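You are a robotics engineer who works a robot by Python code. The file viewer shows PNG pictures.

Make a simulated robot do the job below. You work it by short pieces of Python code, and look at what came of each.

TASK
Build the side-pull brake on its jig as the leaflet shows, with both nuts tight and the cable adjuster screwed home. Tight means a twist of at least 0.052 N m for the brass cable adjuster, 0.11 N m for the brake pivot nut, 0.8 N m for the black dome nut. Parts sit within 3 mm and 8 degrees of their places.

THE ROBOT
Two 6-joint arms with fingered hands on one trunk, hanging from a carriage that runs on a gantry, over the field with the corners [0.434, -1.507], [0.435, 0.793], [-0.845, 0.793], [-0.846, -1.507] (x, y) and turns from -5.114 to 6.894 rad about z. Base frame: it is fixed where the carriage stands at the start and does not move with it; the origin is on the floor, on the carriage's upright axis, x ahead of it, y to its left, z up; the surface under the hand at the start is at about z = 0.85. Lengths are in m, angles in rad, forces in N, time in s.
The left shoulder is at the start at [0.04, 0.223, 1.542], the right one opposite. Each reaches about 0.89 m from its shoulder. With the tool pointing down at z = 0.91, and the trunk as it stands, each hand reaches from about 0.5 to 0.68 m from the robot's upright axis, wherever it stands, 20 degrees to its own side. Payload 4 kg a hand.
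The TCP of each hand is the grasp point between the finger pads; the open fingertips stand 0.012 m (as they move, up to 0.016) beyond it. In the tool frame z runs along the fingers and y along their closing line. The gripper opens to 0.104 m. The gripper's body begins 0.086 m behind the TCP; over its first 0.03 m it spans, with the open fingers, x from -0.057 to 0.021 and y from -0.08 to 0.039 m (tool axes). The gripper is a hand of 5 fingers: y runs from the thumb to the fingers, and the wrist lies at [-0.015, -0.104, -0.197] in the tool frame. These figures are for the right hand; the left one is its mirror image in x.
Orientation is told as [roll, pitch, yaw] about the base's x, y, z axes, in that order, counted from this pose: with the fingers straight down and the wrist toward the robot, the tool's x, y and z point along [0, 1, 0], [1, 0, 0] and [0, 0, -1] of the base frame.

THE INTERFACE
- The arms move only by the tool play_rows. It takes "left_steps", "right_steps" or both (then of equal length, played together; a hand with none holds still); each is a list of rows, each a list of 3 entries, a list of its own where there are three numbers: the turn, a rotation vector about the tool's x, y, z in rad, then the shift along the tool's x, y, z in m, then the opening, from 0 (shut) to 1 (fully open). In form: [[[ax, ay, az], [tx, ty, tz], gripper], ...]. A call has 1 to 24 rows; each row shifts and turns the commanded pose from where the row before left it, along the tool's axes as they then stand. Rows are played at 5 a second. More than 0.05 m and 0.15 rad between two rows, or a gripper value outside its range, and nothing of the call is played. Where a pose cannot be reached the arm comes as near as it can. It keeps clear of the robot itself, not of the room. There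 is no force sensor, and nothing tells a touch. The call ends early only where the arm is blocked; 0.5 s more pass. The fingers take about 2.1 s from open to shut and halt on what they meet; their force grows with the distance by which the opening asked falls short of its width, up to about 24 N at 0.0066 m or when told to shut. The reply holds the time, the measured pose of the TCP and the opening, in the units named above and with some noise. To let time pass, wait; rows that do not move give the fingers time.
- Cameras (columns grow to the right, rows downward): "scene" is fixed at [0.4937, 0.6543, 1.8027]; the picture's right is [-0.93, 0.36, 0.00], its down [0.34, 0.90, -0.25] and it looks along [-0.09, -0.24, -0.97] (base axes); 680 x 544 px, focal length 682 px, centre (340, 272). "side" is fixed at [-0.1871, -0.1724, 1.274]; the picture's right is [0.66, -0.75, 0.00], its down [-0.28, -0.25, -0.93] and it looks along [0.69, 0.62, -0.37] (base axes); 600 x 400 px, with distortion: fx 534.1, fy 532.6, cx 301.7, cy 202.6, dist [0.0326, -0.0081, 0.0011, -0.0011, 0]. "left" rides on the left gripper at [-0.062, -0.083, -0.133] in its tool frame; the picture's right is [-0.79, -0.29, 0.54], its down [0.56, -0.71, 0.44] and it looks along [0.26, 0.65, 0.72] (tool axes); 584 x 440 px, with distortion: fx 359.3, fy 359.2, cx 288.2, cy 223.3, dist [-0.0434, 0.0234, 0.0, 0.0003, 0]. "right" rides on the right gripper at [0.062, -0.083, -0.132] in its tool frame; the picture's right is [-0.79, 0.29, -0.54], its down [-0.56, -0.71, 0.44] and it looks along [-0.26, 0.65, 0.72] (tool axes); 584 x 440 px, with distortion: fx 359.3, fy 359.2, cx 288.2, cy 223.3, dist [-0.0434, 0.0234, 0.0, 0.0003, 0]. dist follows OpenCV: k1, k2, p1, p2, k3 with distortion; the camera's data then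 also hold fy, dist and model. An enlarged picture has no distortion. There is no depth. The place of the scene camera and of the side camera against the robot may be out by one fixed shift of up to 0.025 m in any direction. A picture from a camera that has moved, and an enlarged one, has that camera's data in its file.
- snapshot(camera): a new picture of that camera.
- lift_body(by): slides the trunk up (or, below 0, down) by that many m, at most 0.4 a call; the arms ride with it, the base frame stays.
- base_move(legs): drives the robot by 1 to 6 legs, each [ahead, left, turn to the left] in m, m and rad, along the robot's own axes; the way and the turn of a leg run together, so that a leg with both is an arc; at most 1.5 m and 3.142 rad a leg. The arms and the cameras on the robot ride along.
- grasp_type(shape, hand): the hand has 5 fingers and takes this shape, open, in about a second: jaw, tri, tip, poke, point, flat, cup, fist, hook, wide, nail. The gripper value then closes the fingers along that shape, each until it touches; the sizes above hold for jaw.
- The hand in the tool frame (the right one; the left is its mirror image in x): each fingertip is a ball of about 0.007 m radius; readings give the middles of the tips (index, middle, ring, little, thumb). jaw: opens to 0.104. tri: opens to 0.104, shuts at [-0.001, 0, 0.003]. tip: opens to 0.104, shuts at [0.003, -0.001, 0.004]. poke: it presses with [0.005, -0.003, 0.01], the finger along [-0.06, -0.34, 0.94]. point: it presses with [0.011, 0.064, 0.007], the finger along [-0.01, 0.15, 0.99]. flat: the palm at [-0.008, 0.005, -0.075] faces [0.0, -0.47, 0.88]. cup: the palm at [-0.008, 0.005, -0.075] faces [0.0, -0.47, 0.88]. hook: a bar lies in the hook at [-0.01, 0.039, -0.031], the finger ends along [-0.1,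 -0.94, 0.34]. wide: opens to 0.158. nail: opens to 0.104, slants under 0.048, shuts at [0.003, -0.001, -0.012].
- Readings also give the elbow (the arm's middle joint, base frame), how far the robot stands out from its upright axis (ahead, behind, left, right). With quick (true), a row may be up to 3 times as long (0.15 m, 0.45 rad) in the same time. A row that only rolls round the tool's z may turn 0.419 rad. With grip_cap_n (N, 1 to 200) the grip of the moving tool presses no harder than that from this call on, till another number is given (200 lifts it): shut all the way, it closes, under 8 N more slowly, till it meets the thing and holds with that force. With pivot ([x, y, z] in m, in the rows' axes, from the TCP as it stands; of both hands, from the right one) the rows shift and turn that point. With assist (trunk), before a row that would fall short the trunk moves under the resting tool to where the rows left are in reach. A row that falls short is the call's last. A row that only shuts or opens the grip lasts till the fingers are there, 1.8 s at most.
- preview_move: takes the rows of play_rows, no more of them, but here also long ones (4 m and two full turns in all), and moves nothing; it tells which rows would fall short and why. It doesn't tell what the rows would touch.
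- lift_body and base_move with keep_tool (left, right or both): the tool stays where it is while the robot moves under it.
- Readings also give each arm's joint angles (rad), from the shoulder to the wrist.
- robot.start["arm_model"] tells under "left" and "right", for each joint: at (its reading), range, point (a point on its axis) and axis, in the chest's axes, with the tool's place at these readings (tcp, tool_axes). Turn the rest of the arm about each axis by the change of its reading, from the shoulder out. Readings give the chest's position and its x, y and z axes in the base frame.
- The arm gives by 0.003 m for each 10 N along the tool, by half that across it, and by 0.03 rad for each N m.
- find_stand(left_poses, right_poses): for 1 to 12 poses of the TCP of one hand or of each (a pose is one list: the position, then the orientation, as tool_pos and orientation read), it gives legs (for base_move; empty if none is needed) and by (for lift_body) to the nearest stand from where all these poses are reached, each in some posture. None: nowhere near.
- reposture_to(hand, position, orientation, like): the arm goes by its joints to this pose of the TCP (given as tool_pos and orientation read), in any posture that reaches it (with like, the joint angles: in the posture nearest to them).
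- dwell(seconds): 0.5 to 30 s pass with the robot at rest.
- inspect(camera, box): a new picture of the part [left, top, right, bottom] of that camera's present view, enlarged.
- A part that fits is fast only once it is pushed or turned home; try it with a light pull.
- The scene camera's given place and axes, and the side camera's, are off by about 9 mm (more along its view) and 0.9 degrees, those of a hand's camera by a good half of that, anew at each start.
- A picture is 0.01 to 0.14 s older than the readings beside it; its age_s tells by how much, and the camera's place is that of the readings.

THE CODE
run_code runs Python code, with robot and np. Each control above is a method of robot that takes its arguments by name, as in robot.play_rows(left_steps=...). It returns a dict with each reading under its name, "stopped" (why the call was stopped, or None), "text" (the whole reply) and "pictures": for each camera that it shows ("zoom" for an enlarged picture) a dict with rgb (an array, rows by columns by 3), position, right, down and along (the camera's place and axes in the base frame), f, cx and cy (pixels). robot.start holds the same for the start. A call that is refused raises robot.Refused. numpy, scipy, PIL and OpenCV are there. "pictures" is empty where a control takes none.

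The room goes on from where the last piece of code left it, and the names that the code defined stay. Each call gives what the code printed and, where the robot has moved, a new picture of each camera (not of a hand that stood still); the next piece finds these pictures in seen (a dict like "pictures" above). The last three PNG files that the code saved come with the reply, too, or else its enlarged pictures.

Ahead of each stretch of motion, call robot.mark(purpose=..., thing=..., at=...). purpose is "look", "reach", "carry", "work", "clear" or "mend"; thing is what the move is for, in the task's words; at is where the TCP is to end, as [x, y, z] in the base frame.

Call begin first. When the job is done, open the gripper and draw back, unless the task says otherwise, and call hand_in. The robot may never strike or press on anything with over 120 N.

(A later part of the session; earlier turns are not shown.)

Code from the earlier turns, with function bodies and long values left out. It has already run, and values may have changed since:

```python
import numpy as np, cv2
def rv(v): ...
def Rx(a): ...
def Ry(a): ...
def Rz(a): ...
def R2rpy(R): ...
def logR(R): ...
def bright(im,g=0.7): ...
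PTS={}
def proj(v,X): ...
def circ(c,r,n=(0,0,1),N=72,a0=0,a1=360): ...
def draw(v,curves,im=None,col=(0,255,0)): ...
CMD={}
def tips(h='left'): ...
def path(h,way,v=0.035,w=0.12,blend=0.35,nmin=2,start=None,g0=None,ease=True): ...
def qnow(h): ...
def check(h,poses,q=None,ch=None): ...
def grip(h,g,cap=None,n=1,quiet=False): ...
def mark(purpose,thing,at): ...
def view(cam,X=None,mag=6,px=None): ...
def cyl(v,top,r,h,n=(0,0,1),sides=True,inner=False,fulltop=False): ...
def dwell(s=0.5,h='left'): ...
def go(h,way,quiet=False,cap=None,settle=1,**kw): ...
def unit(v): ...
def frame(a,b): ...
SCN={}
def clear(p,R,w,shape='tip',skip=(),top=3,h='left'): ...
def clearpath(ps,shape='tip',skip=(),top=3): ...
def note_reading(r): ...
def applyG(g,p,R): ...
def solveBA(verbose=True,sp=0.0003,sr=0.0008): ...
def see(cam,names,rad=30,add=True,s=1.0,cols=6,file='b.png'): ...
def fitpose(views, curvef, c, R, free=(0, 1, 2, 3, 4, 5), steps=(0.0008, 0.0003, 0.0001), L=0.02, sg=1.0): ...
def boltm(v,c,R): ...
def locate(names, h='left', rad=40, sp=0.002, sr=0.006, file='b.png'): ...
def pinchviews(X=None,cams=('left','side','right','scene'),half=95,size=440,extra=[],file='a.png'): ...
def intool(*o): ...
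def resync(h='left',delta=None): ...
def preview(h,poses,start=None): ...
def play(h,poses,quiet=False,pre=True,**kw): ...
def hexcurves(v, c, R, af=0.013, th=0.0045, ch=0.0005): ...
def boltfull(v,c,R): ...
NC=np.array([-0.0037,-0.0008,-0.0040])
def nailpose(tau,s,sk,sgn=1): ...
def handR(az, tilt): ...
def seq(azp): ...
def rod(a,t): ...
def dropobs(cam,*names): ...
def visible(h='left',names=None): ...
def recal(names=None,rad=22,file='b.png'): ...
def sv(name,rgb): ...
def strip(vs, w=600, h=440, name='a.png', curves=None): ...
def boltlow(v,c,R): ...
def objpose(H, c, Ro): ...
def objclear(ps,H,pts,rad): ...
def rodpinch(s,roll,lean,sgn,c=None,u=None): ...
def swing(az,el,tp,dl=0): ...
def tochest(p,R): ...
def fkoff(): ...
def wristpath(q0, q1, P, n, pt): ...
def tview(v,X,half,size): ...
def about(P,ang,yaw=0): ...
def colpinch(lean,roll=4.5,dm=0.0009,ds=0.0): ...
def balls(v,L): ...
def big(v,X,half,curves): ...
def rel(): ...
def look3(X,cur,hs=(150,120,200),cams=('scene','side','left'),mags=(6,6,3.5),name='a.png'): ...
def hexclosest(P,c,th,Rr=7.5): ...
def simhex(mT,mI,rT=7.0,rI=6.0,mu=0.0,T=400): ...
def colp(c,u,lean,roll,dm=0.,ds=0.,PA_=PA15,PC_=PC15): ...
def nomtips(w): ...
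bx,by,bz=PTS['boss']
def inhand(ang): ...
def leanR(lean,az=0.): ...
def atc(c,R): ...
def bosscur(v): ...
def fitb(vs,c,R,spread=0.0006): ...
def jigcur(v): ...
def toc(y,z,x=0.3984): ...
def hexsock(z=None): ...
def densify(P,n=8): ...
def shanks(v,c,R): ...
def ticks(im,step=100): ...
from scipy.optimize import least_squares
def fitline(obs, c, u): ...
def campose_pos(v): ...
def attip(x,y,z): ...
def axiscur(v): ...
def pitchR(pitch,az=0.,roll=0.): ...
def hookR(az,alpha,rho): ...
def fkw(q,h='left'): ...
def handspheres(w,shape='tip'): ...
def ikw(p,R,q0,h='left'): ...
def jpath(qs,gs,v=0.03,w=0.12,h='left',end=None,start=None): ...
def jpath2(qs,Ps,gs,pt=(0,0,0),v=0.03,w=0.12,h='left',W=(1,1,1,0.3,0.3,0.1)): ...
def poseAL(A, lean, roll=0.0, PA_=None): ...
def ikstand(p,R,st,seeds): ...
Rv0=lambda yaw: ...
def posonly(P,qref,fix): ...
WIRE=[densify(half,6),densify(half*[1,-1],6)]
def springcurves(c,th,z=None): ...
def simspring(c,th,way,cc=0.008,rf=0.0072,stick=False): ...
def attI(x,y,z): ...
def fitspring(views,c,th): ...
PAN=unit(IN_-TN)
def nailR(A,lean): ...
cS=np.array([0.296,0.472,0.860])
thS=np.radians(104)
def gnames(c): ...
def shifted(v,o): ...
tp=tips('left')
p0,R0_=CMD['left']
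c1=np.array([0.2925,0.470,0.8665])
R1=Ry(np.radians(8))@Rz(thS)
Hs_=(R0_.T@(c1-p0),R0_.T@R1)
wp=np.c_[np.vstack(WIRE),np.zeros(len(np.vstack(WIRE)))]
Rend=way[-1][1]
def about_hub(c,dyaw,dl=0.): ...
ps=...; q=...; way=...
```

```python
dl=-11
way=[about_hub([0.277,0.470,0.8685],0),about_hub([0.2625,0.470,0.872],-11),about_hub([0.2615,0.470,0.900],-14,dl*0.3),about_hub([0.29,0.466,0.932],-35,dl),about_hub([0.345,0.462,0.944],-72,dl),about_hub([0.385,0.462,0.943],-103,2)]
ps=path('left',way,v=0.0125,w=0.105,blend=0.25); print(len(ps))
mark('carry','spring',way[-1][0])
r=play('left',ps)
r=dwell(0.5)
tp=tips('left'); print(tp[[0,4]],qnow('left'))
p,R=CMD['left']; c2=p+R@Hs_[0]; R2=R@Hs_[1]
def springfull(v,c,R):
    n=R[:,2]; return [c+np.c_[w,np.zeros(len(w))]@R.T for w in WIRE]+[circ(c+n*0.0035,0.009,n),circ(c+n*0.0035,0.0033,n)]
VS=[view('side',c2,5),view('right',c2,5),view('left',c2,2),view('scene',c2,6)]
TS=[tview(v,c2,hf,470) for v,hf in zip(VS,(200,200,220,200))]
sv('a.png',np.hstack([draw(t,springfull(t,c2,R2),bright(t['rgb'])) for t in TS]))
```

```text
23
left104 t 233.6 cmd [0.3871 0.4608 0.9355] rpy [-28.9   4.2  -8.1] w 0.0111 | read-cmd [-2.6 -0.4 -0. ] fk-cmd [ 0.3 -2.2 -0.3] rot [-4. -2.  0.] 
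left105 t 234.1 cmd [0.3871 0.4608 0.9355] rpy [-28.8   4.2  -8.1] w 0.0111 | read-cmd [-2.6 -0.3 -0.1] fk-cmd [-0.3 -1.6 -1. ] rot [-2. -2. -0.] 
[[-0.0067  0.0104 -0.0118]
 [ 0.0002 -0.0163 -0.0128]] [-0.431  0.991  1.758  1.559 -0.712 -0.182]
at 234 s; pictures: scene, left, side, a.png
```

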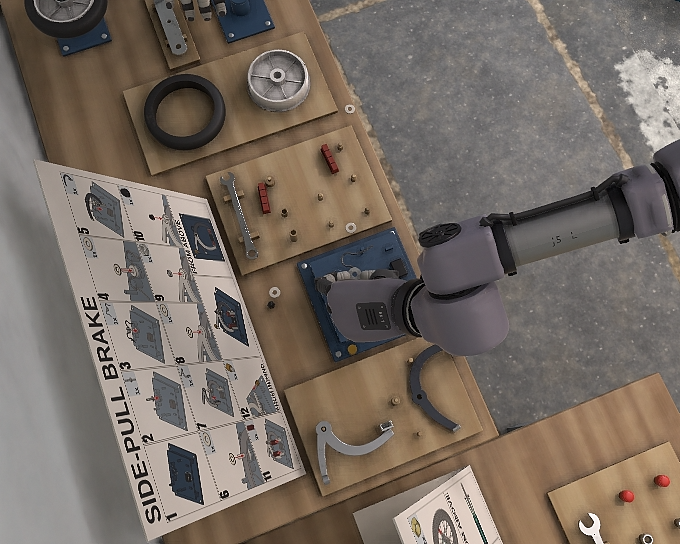

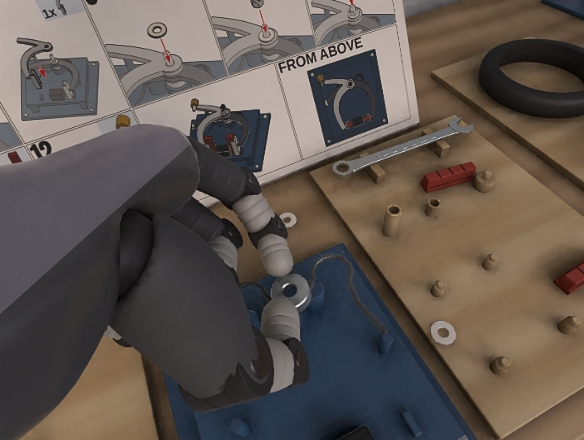

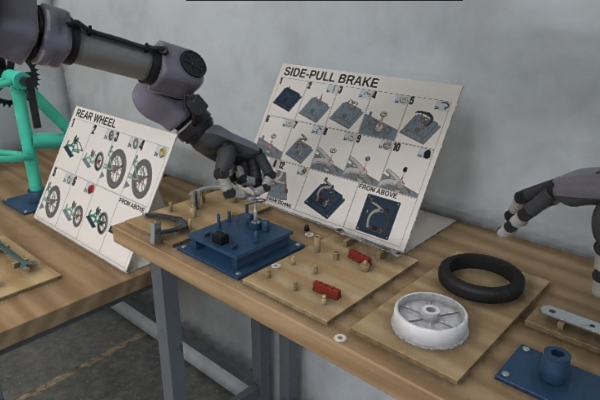

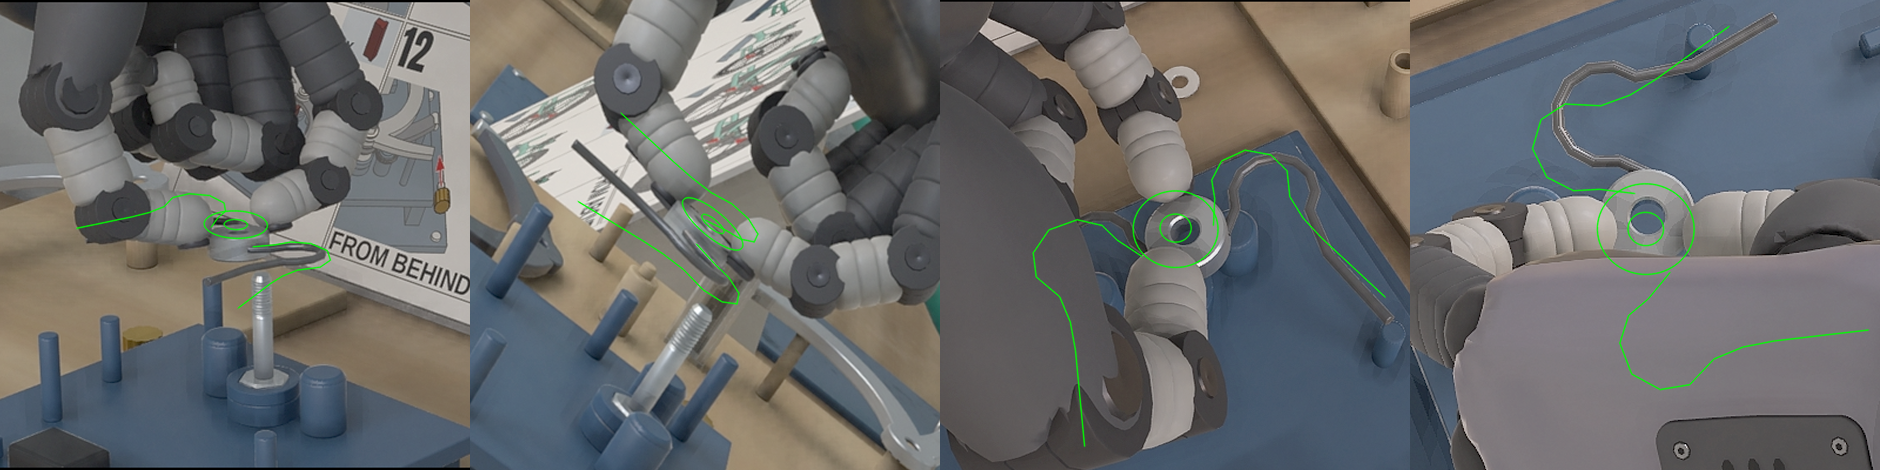

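```python
def fitrigid(c,R,ptobs,curveobs,w0=0.05):
    # ptobs: (view,model point,(u,v)); curveobs: (view,model polyline,[(u,v)..])
    def scale(v,X): return v['f']/np.linalg.norm(X-v['_cp'])*1e-3
    for v in [o[0] for o in ptobs+curveobs]:
        if '_cp' not in v: v['_cp']=campose_pos(v)
    def f(x):
        cc=c+x[:3]*1e-3; RR=rv(x[3:]*0.03)@R; o=[]
        for v,m,u in ptobs: o+=list((np.ravel(proj(v,cc+RR@np.array(m)))[:2]-u)/scale(v,cc))
        for v,M,U in curveobs:
            P=proj(v,cc+np.array(M)@RR.T)[:,:2]; a,b=P[:-1],P[1:]; d=b-a
            for u in U:
                t=np.clip(((u-a)*d).sum(1)/np.maximum((d*d).sum(1),1e-9),0,1); o.append(np.linalg.norm(a+d*t[:,None]-u,axis=1).min()/scale(v,cc))
        return np.r_[o,x*w0*0.1]
    r=least_squares(f,np.zeros(6),loss='soft_l1',f_scale=0.5); x=r.x
    return c+x[:3]*1e-3,rv(x[3:]*0.03)@R,np.round(r.fun[:-6],1)
W3=[np.c_[w,np.zeros(len(w))] for w in WIRE]; HT=(0,0,0.0035); LT=(-0.031,-0.033,0)
pt=[(TS[0],HT,(236,225)),(TS[2],HT,(244,232)),(TS[3],HT,(236,213)),(TS[0],LT,(207,283)),(TS[1],LT,(107,145)),(TS[2],LT,(452,320)),(TS[3],LT,(365,17))]
cv=[(TS[0],W3[1],[(290,246),(318,250),(300,259),(250,268)]),(TS[3],W3[1],[(185,158),(150,125),(160,80),(195,67),(232,75),(285,68)]),(TS[2],W3[1],[(293,200),(310,167),(345,158),(376,190),(390,250)]),(TS[2],W3[0],[(160,216),(185,228)])]
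c3,R3,res=fitrigid(c2,R2,pt,cv); print(c3,np.degrees(logR(R3)),res)
sv('a.png',np.hstack([draw(t,springfull(t,c3,R3),bright(t['rgb'])) for t in TS]))
```

```text
[0.3833 0.4597 0.9428] [-4.1189  4.6269 -9.9611] [ 0.1  0.7  0.3 -0.6  0.4  0.9 -0.  -0.4 -1.1 -0.4  0.6  0.4 -0.   0.2  0.4  0.2  0.4  0.1  0.8  0.1  0.3  0.9  0.2  1.6  0.3  0.3  0.2  0.5  1.   0.3  0.1]
at 234 s; pictures: a.png
```

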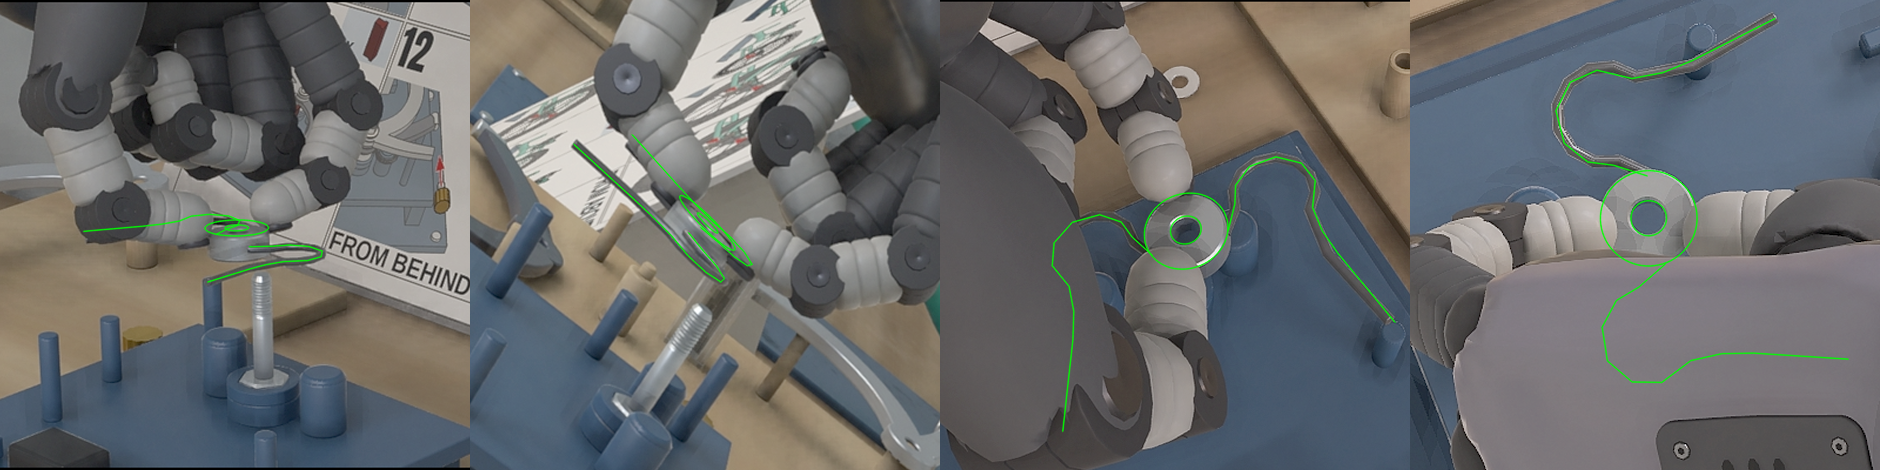

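```python
p0,R0_=CMD['left']; Hs_=(R0_.T@(c3-p0),R0_.T@R3)
def sp_at(c,Ro=np.eye(3)): p,R=objpose(Hs_,c,Ro); return (p,R,0.0)
print(clear(*sp_at([bx,by,0.8984])[:2],0.013,'nail',top=5))
r=go('left',[sp_at([0.392,0.462,0.939]),sp_at([bx,by,0.9335])],v=0.004,w=0.05,settle=3)
p,R=CMD['left']; c2=p+R@Hs_[0]; R2=R@Hs_[1]
VS=[view('side',c2,6),view('right',c2,6),view('left',c2,4),view('scene',c2,6)]
TS=[tview(v,c2,hf,470) for v,hf in zip(VS,(150,150,220,150))]
def boltcur(v): return [circ(np.array([bx,by,0.9272]),0.0024)]+cyl(v,np.array([bx,by,0.925]),0.003,0.025,np.array([0,0,1.]))[2:]
sv('a.png',np.hstack([draw(t,springfull(t,c2,R2)+boltcur(t),bright(t['rgb'])) for t in TS]))
TB=[tview(v,c2,hf,470) for v,hf in zip(VS,(70,70,120,60))]
sv('b.png',np.hstack([bright(t['rgb']) for t in TB]))
```

```text
[(0.3, 'thumb', 'boss'), (1.4, 'thumb', 'bolt'), (4.0, 'index', 'boss'), (5.9, 'index', 'bolt'), (6.4, 'thumb', 'bigL')]
left106 t 236.4 cmd [0.3987 0.4647 0.9267] rpy [-24.2  -0.2   2. ] w 0.0111 | read-cmd [-2.1  0.1  1.6] fk-cmd [ 0.3 -1.3  0.3] rot [ 3. -3. -0.]
at 236 s; pictures: scene, left, side, a.png, b.png
```

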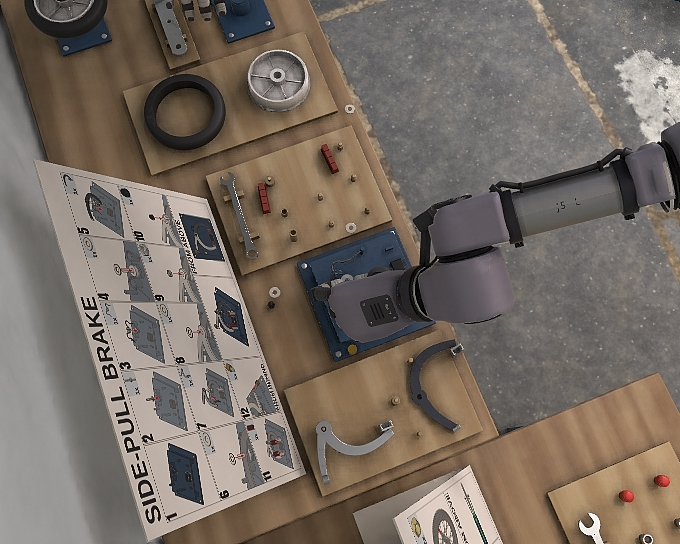

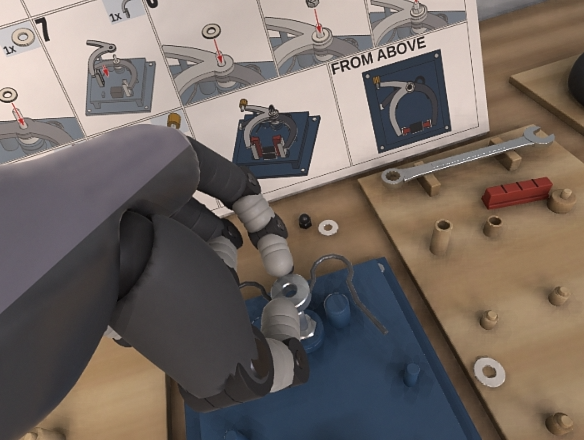

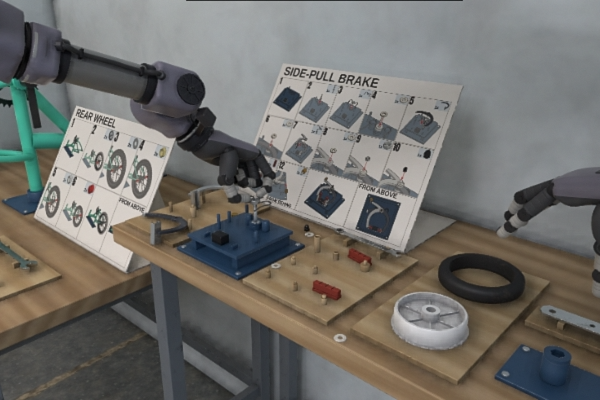

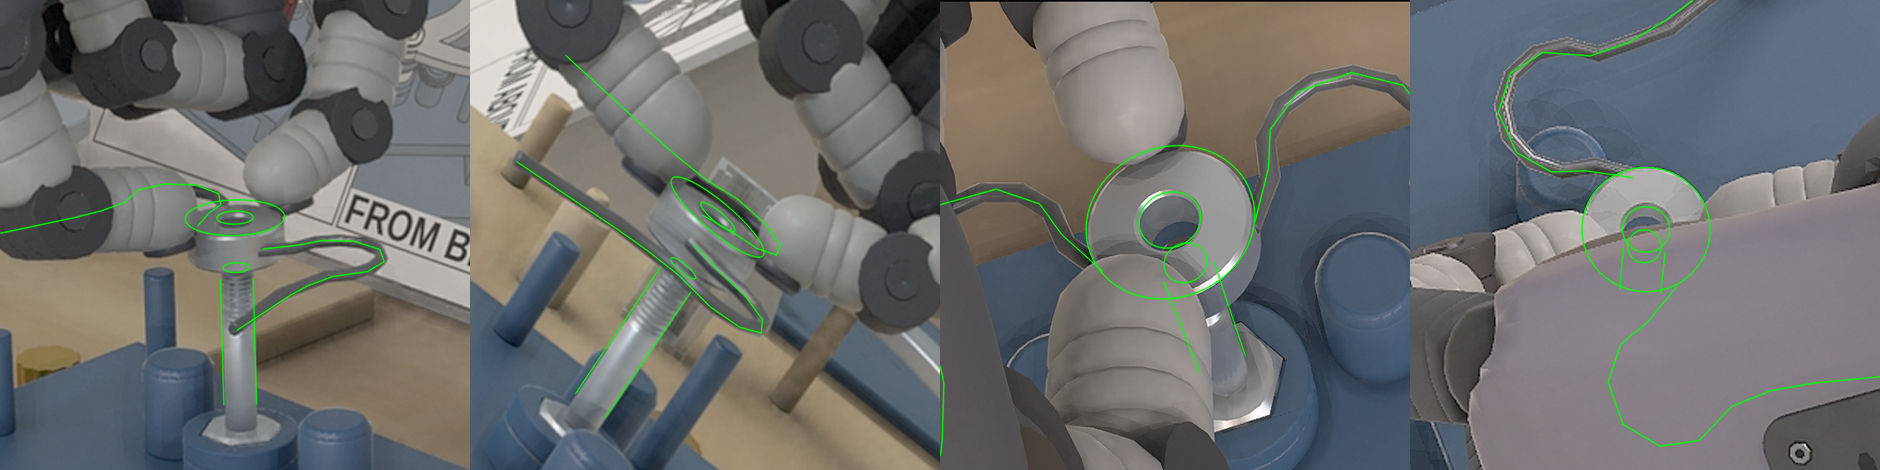

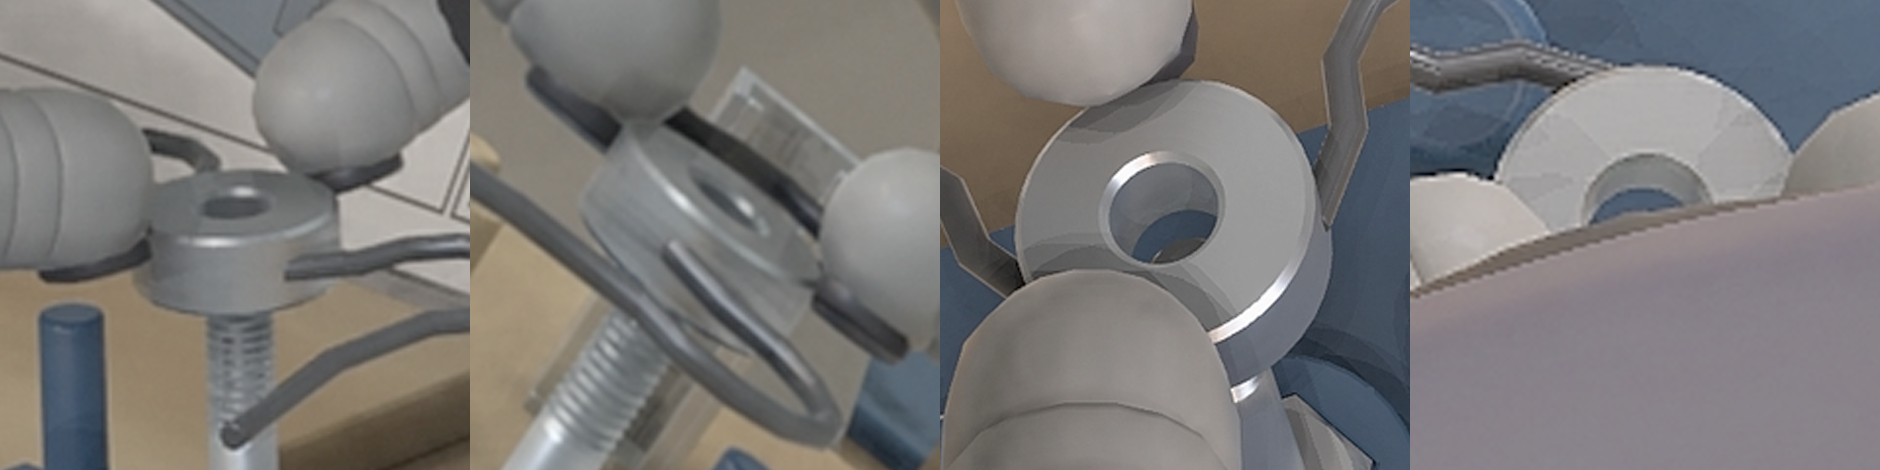

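```python
ox,oy=0.00015,-0.00015
r=go('left',[sp_at([bx+ox,by+oy,0.922])],v=0.0015,settle=0,quiet=True)
p,R=CMD['left']; c2=p+R@Hs_[0]; R2=R@Hs_[1]
VS=[view('side',c2,6),view('right',c2,6),view('left',c2,4),view('scene',c2,6)]
TS=[tview(v,c2,hf,470) for v,hf in zip(VS,(150,150,220,150))]
sv('a.png',np.hstack([draw(t,springfull(t,c2,R2),bright(t['rgb'])) for t in TS]))
print(tips('left')[[0,4]])
```

```text
[[-0.0067  0.0104 -0.0118]
 [ 0.0002 -0.0163 -0.0128]]
at 239 s; pictures: scene, left, side, a.png
```

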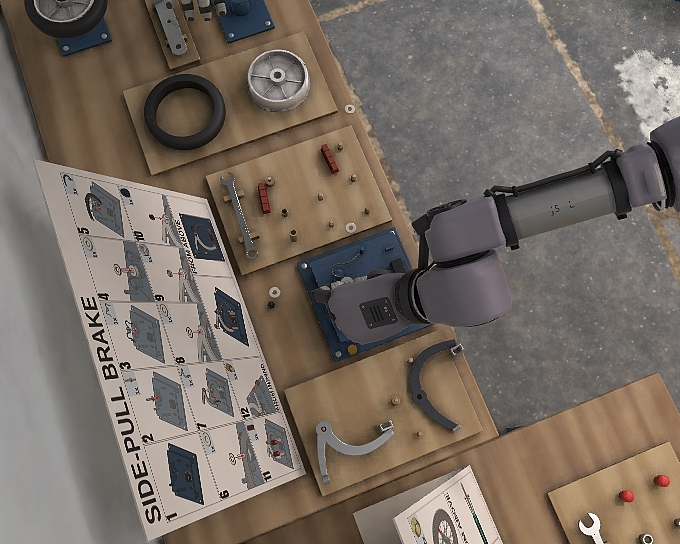

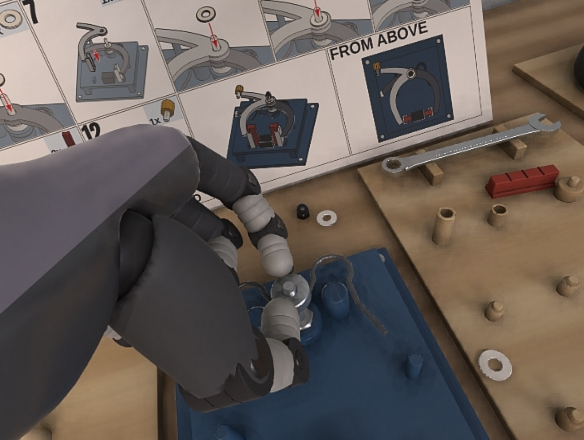

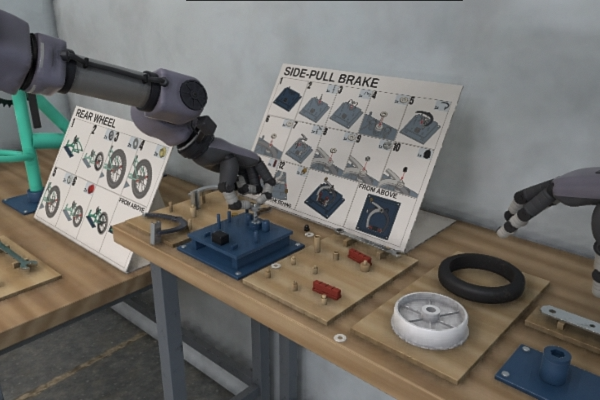

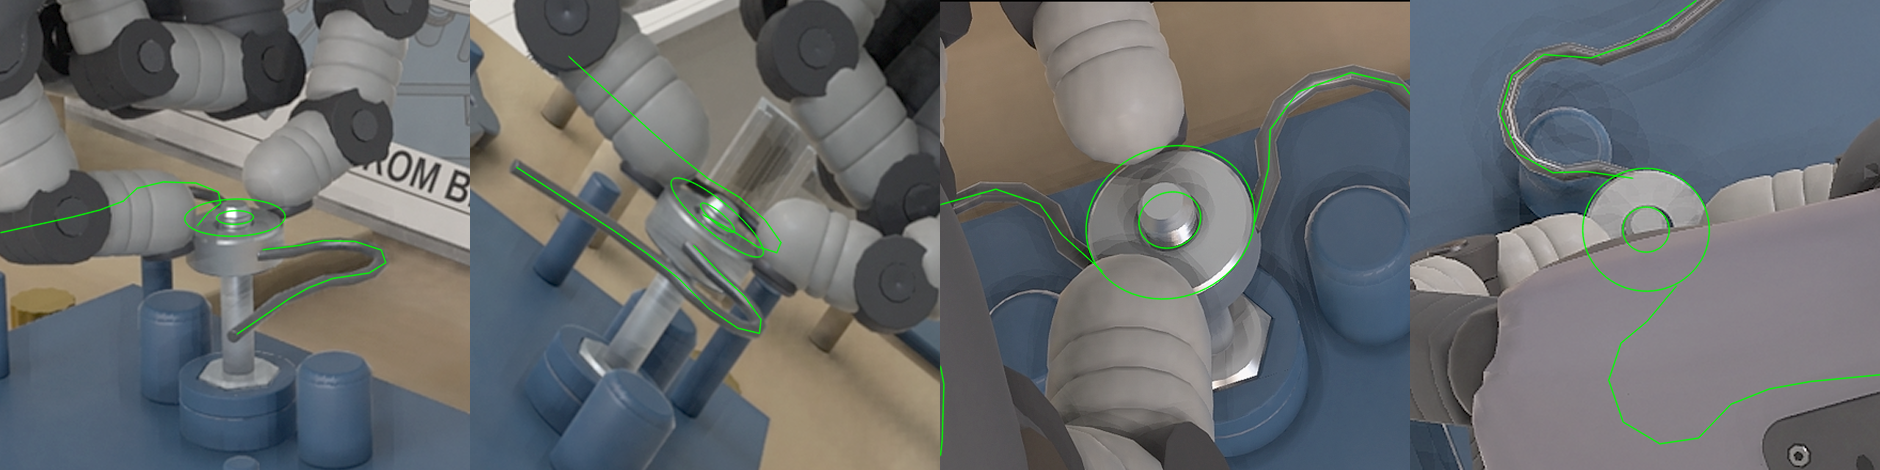

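```python
r=go('left',[sp_at([bx+ox,by+oy,0.9003])],v=0.003,settle=2)
p,R=CMD['left']; c2=p+R@Hs_[0]; R2=R@Hs_[1]
VS=[view('side',c2,6),view('right',c2,6),view('left',c2,3),view('scene',c2,6)]
TS=[tview(v,c2,hf,470) for v,hf in zip(VS,(150,150,220,150))]
sv('a.png',np.hstack([bright(t['rgb']) for t in TS]))
print(tips('left')[[0,4]])
```

```text
left108 t 241.1 cmd [0.3989 0.4646 0.8935] rpy [-24.   -0.3   2. ] w 0.0111 | read-cmd [-0.5  0.5  1.5] fk-cmd [ 0.8 -0.5  0.7] rot [ 6. -4. -0.] 
[[-0.0067  0.0104 -0.0118]
 [ 0.0002 -0.0163 -0.0128]]
at 241 s; pictures: scene, left, side, a.png
```

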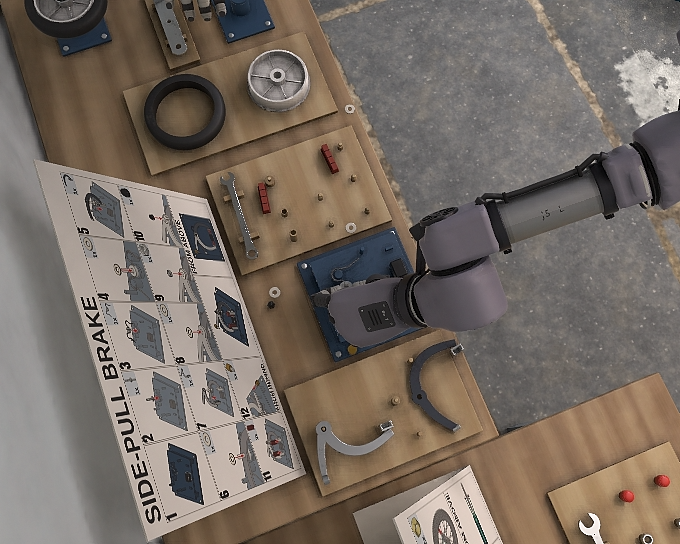

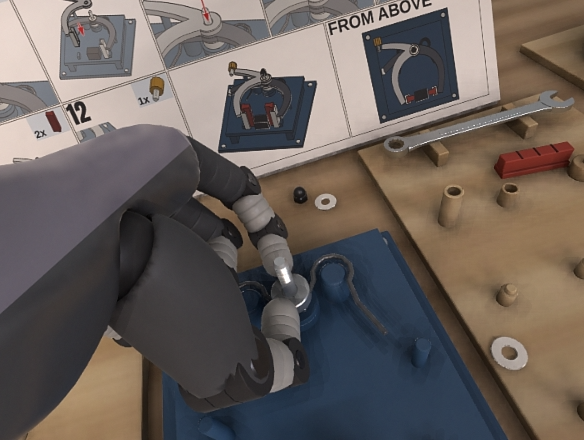

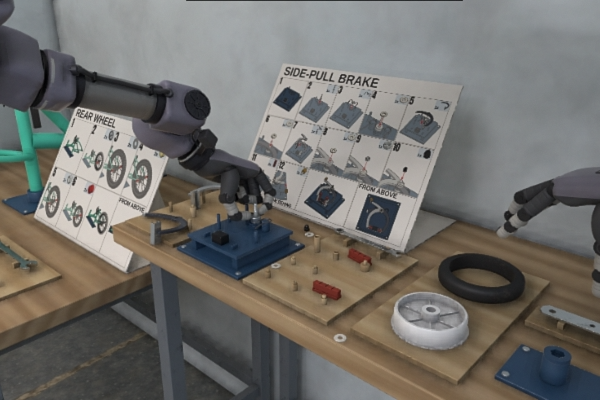

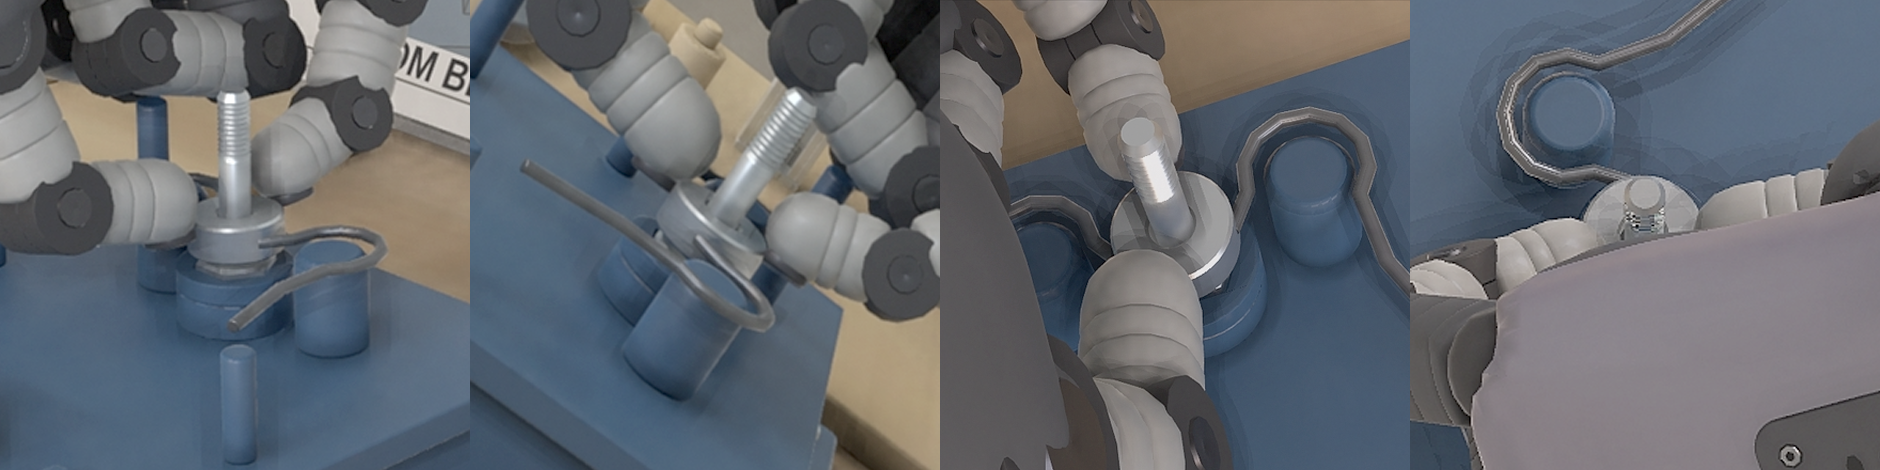

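```python
r=go('left',[sp_at([bx+ox,by+oy,0.8990])],v=0.003,settle=0,quiet=True)
mark('clear','spring',CMD['left'][0])
r=grip('left',0.25,cap=200,n=1)
X=np.array([bx,by,0.90])
VS=look3(X,lambda v:[],cams=('side','right','left'),hs=(150,150,220),mags=(6,6,3))
print({k:PTS[k].round(4) for k in ('w1','w2','w3')})
def nailV(A): return frame(np.array([np.cos(np.radians(A)),np.sin(np.radians(A)),0]),np.array([0,0,-1.]))@frame(unit(PAN*[1,1,0]),np.array([0,0,1.])).T
SCN['trayW']=('box',[0.29,0.0,0.85],[0.56,0.165,0.859])
for k,zs in (('w2',0.859),('w1',0.851),('w3',0.851)):
    for A in range(-105,106,15):
        R=nailV(A); p=np.array([PTS[k][0],PTS[k][1],zs])-R@NC
        q=ikw(p,R,[-0.5,0.3,1.8,0.2,-0.9,np.radians(A)]); ok=np.linalg.norm(fkw(q)[0]-p)<1e-3
        cl=[c for c in clear(p,R,0.026,'nail',top=8,skip=(k,)) if not (c[2]==('trayA' if k=='w2' else 'table') and c[0]>-1.5)]
        print(k,A,q.round(2) if ok else None,cl[:2])
```

```text
left110 t 243.3 cmd [0.3989 0.4646 0.8922] rpy [-23.8  -0.5   2. ] w 0.0266 | read-cmd [-0.5  2.4  3. ] fk-cmd [0.9 0.5 1.7] rot [ 9. -7. -0.] 
{'w1': array([0.4885, 0.4215, 0.8522]), 'w2': array([0.3517, 0.3725, 0.8605]), 'w3': array([0.2809, 0.1891, 0.8519])}
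w2 -105 [-0.12  0.47  1.65  1.11 -1.56 -1.65] [(-14.0, 'thumb', 'railR'), (-13.3, 'thumb', 'post1')]
w2 -90 [-0.22  0.52  1.71  1.15 -1.36 -1.44] [(-14.4, 'thumb', 'railR'), (-13.2, 'thumb', 'deck')]
w2 -75 [-0.31  0.54  1.78  1.12 -1.15 -1.2 ] [(-13.2, 'thumb', 'deck'), (-11.7, 'thumb', 'railR')]
w2 -60 [-0.39  0.52  1.84  1.   -0.98 -0.94] [(-12.3, 'thumb', 'deck'), (-6.7, 'thumb', 'railR')]
w2 -45 [-0.45  0.47  1.89  0.8  -0.85 -0.65] [(-5.8, 'index', 'peg1'), (-4.4, 'thumb', 'deck')]
w2 -30 [-0.49  0.38  1.91  0.54 -0.77 -0.33] [(-9.8, 'index', 'peg1'), (4.6, 'little', 'post1')]
w2 -15 [-0.51  0.28  1.9   0.25 -0.74 -0.01] [(-2.7, 'index', 'peg1'), (3.9, 'little', 'post1')]
w2 0 [-0.51  0.17  1.88 -0.04 -0.75  0.32] [(-2.5, 'thumb', 'peg0'), (2.8, 'little', 'post1')]
w2 15 [-0.49  0.08  1.84 -0.3  -0.8   0.64] [(-10.1, 'thumb', 'peg0'), (-2.3, 'ring', 'post1')]
w2 30 [-0.45  0.01  1.8  -0.51 -0.89  0.93] [(-9.9, 'ring', 'post1'), (-6.2, 'thumb', 'peg0')]
w2 45 [-0.4  -0.05  1.75 -0.66 -1.02  1.18] [(-7.2, 'index', 'deck'), (-1.8, 'middle', 'post1')]
w2 60 [-0.34 -0.1   1.7  -0.75 -1.18  1.4 ] [(-11.5, 'index', 'deck'), (-6.5, 'index', 'railR')]
w2 75 [-0.27 -0.12  1.64 -0.78 -1.35  1.61] [(-11.5, 'index', 'deck'), (-7.5, 'index', 'railR')]
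w2 90 [-0.19 -0.13  1.58 -0.76 -1.52  1.81] [(-11.5, 'index', 'deck'), (-8.0, 'index', 'railR')]
w2 105 [-0.12 -0.12  1.52 -0.7  -1.69  2.02] [(-11.5, 'index', 'deck'), (-7.5, 'index', 'railR')]
w1 -105 [ 0.46  0.37  0.86  0.94 -1.61 -1.96] [(-3.7, 'index', 'trayA'), (1.3, 'thumb', 'dome')]
w1 -90 [ 0.34  0.41  1.04  1.04 -1.47 -1.69] [(-4.2, 'index', 'trayA'), (-3.1, 'index', 'ring')]
w1 -75 [ 0.22  0.44  1.2   1.08 -1.31 -1.42] [(-2.7, 'index', 'trayA'), (-1.2, 'index', 'ring')]
w1 -60 [ 0.11  0.45  1.33  1.03 -1.14 -1.14] [(1.0, 'index', 'trayA'), (8.4, 'index', 'ring')]
w1 -45 [ 0.02  0.43  1.44  0.9  -0.99 -0.84] [(3.3, 'thumb', 'base'), (6.7, 'index', 'trayA')]
w1 -30 [-0.04  0.38  1.5   0.68 -0.88 -0.5 ] [(-0.9, 'thumb', 'base'), (5.3, 'index', 'leaflet')]
w1 -15 [-0.08  0.32  1.53  0.41 -0.81 -0.15] [(-2.2, 'thumb', 'base'), (1.7, 'index', 'leaflet')]
w1 0 [-0.09  0.24  1.52  0.11 -0.8   0.21] [(-2.2, 'thumb', 'base'), (-1.0, 'index', 'dome')]
w1 15 [-0.08  0.17  1.49 -0.16 -0.84  0.57] [(-6.2, 'index', 'dome'), (-1.3, 'thumb', 'base')]
w1 30 [-0.05  0.11  1.44 -0.38 -0.92  0.88] [(-10.5, 'index', 'dome'), (2.1, 'thumb', 'base')]
w1 45 [-0.    0.07  1.38 -0.53 -1.04  1.16] [(-8.6, 'index', 'dome'), (-2.9, 'thumb', 'trayA')]
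w1 60 [ 0.06  0.03  1.3  -0.62 -1.18  1.4 ] [(-4.9, 'thumb', 'trayA'), (-3.5, 'index', 'dome')]
w1 75 [ 0.14  0.01  1.21 -0.66 -1.33  1.63] [(-4.9, 'thumb', 'trayA'), (1.4, 'thumb', 'ring')]
w1 90 [ 0.22 -0.    1.1  -0.64 -1.47  1.85] [(-4.9, 'thumb', 'trayA'), (-4.3, 'thumb', 'ring')]
w1 105 [ 0.32 -0.    0.98 -0.58 -1.59  2.08] [(-4.9, 'thumb', 'trayA'), (-4.0, 'cam', 'leaflet')]
w3 -105 [-0.34 -0.09  1.92  0.56 -1.65 -1.66] [(-4.5, 'thumb', 'trayA'), (6.5, 'index', 'trayW')]
w3 -90 [-0.41 -0.07  1.97  0.57 -1.48 -1.47] [(-1.6, 'index', 'trayW'), (1.6, 'thumb', 'trayA')]
w3 -75 [-0.49 -0.1   2.01  0.53 -1.3  -1.28] [(-6.0, 'index', 'trayW'), (7.1, 'thumb', 'trayA')]
w3 -60 [-0.55 -0.15  2.03  0.44 -1.13 -1.1 ] [(-6.0, 'index', 'trayW'), (12.1, 'thumb', 'trayA')]
w3 -45 [-0.61 -0.23  2.04  0.32 -0.97 -0.92] [(-5.9, 'index', 'trayW'), (16.4, 'thumb', 'trayA')]
w3 -30 [-0.65 -0.33  2.02  0.15 -0.81 -0.71] [(0.1, 'index', 'trayW'), (17.5, 'index', 'trayA')]
w3 -15 None [(8.5, 'index', 'trayW'), (12.6, 'index', 'trayA')]
w3 0 None [(5.0, 'index', 'trayA'), (17.2, 'index', 'trayW')]
w3 15 None [(-3.5, 'index', 'trayA'), (20.0, 'middle', 'trayA')]
w3 30 None [(-6.0, 'index', 'trayA'), (20.0, 'middle', 'trayA')]
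w3 45 None [(-6.7, 'index', 'trayA'), (12.5, 'index', 'peg4')]
w3 60 None [(-7.7, 'index', 'trayA'), (10.5, 'thumb', 'trayW')]
w3 75 None [(-5.3, 'index', 'trayA'), (4.9, 'thumb', 'trayW')]
w3 90 None [(-3.2, 'thumb', 'trayW'), (2.2, 'index', 'trayA')]
w3 105 None [(-6.6, 'thumb', 'trayW'), (7.4, 'index', 'trayA')]
at 243 s; pictures: scene, left, side, a.png
```

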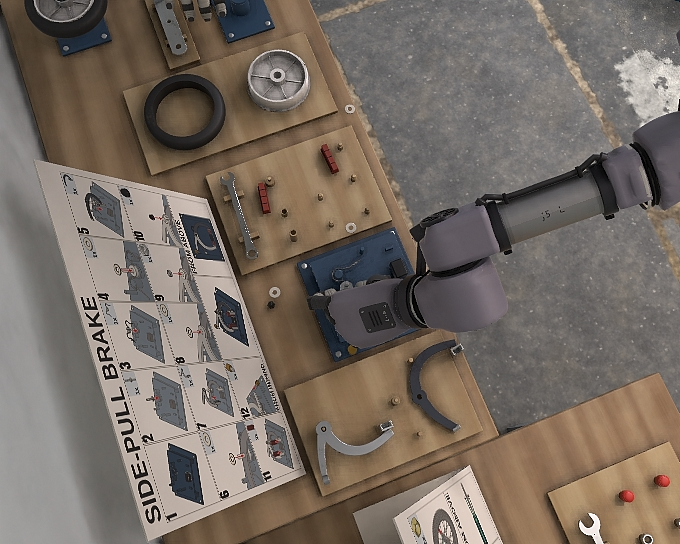

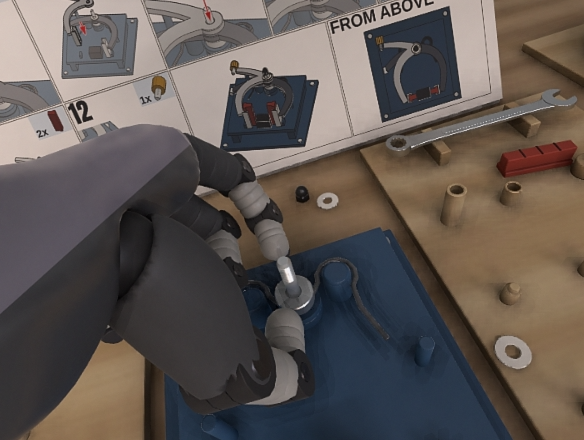

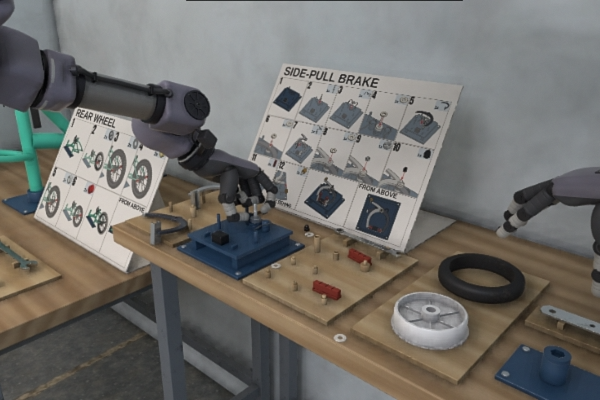

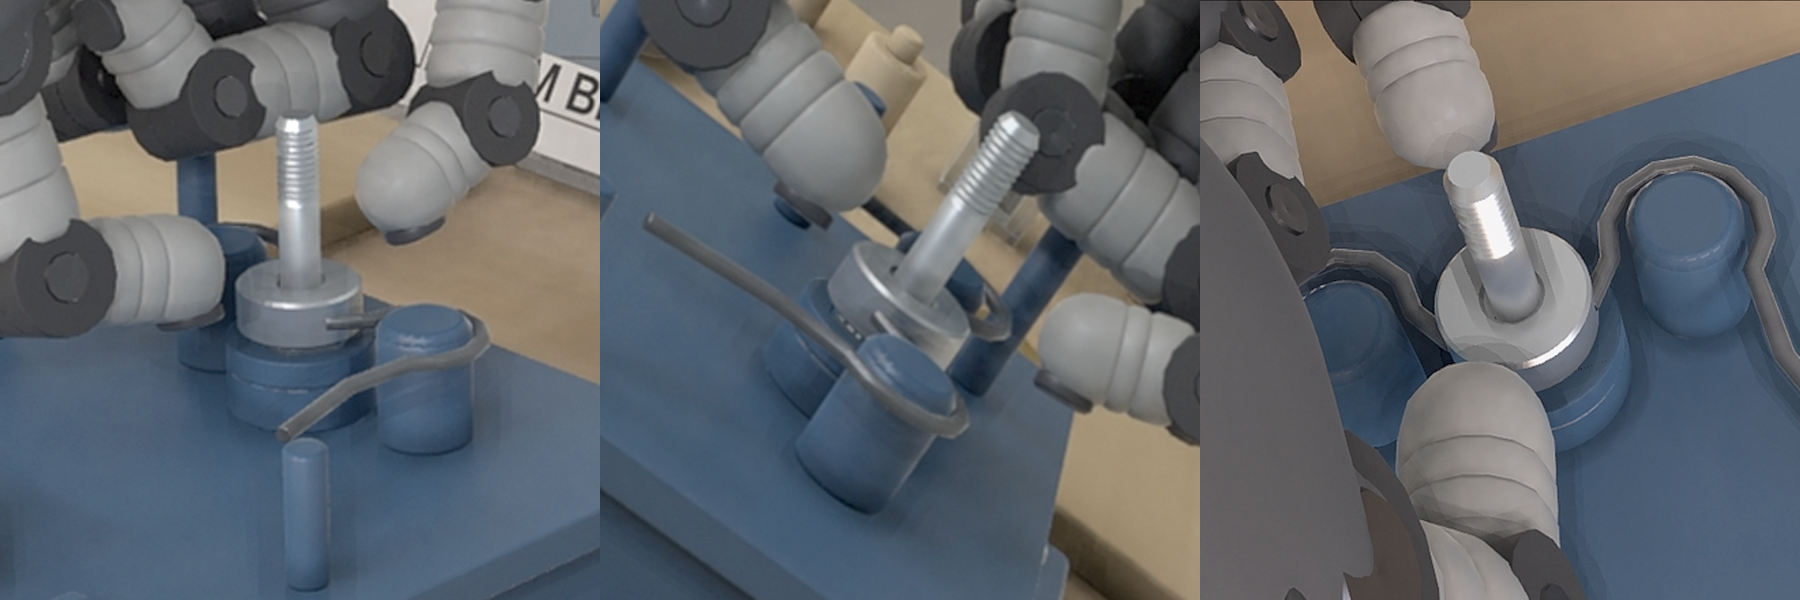

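```python
SCN['hub']=('cyl',bx,by,0.009,0.9025)
def wpose(k,A,zs,dz=0.): R=nailV(A); return np.array([PTS[k][0],PTS[k][1],zs+dz])-R@NC,R
pW,RW=wpose('w1',-45,0.851)
p0,R0_=CMD['left']; Rm=R0_@rv(logR(R0_.T@RW)*0.55)
way=[(p0+[0,0,0.04],R0_,0.25),(np.array([0.46,0.435,0.925]),Rm,0.25),(pW+[0,0,0.035],RW,0.25),(pW+[0,0,0.012],RW,0.25)]
ps=path('left',way,v=0.022,w=0.11); print(len(ps),clearpath(ps[1:],'nail',top=4)); q=check('left',ps); print(q[0][-1].round(2),q[1])
mark('reach','washer',pW)
r=go('left',way,v=0.022,w=0.11,settle=3)
tp=tips('left'); print(tp[[0,4]])
p,R=CMD['left']; Iw=p+R@tp[0]; Tw=p+R@tp[4]
def washer(c,n=(0,0,1)): n=np.array(n,float); return [circ(np.array(c),0.008,n),circ(np.array(c),0.0033,n)]
X=PTS['w1']+[0,0,0.008]
VS=look3(X,lambda v:balls(v,[(Iw,0.007),(Tw,0.008)])+washer(PTS['w1']),cams=('side','right','left'),hs=(150,150,220),mags=(6,6,3))
```

```text
12 [(6.1, 'thumb', 'bolt', 2), (11.9, 'thumb', 'table', 10), (12.0, 'index', 'table', 10), (12.5, 'thumb', 'base', 10)]
[ 0.01  0.45  1.48  0.9  -1.01 -0.8 ] 0.6669156358130007
left111 t 246.5 cmd [0.4913 0.4241 0.859 ] rpy [ -0.1   0.2 -34.3] w 0.0266 | read-cmd [-2.2 -0.3  0.1] fk-cmd [-1.2 -0.7 -1.4] rot [ 1.  3. -1.] 
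[[-0.0083  0.0189 -0.0117]
 [-0.0013 -0.0212 -0.012 ]]
at 247 s; pictures: scene, left, side, a.png
```

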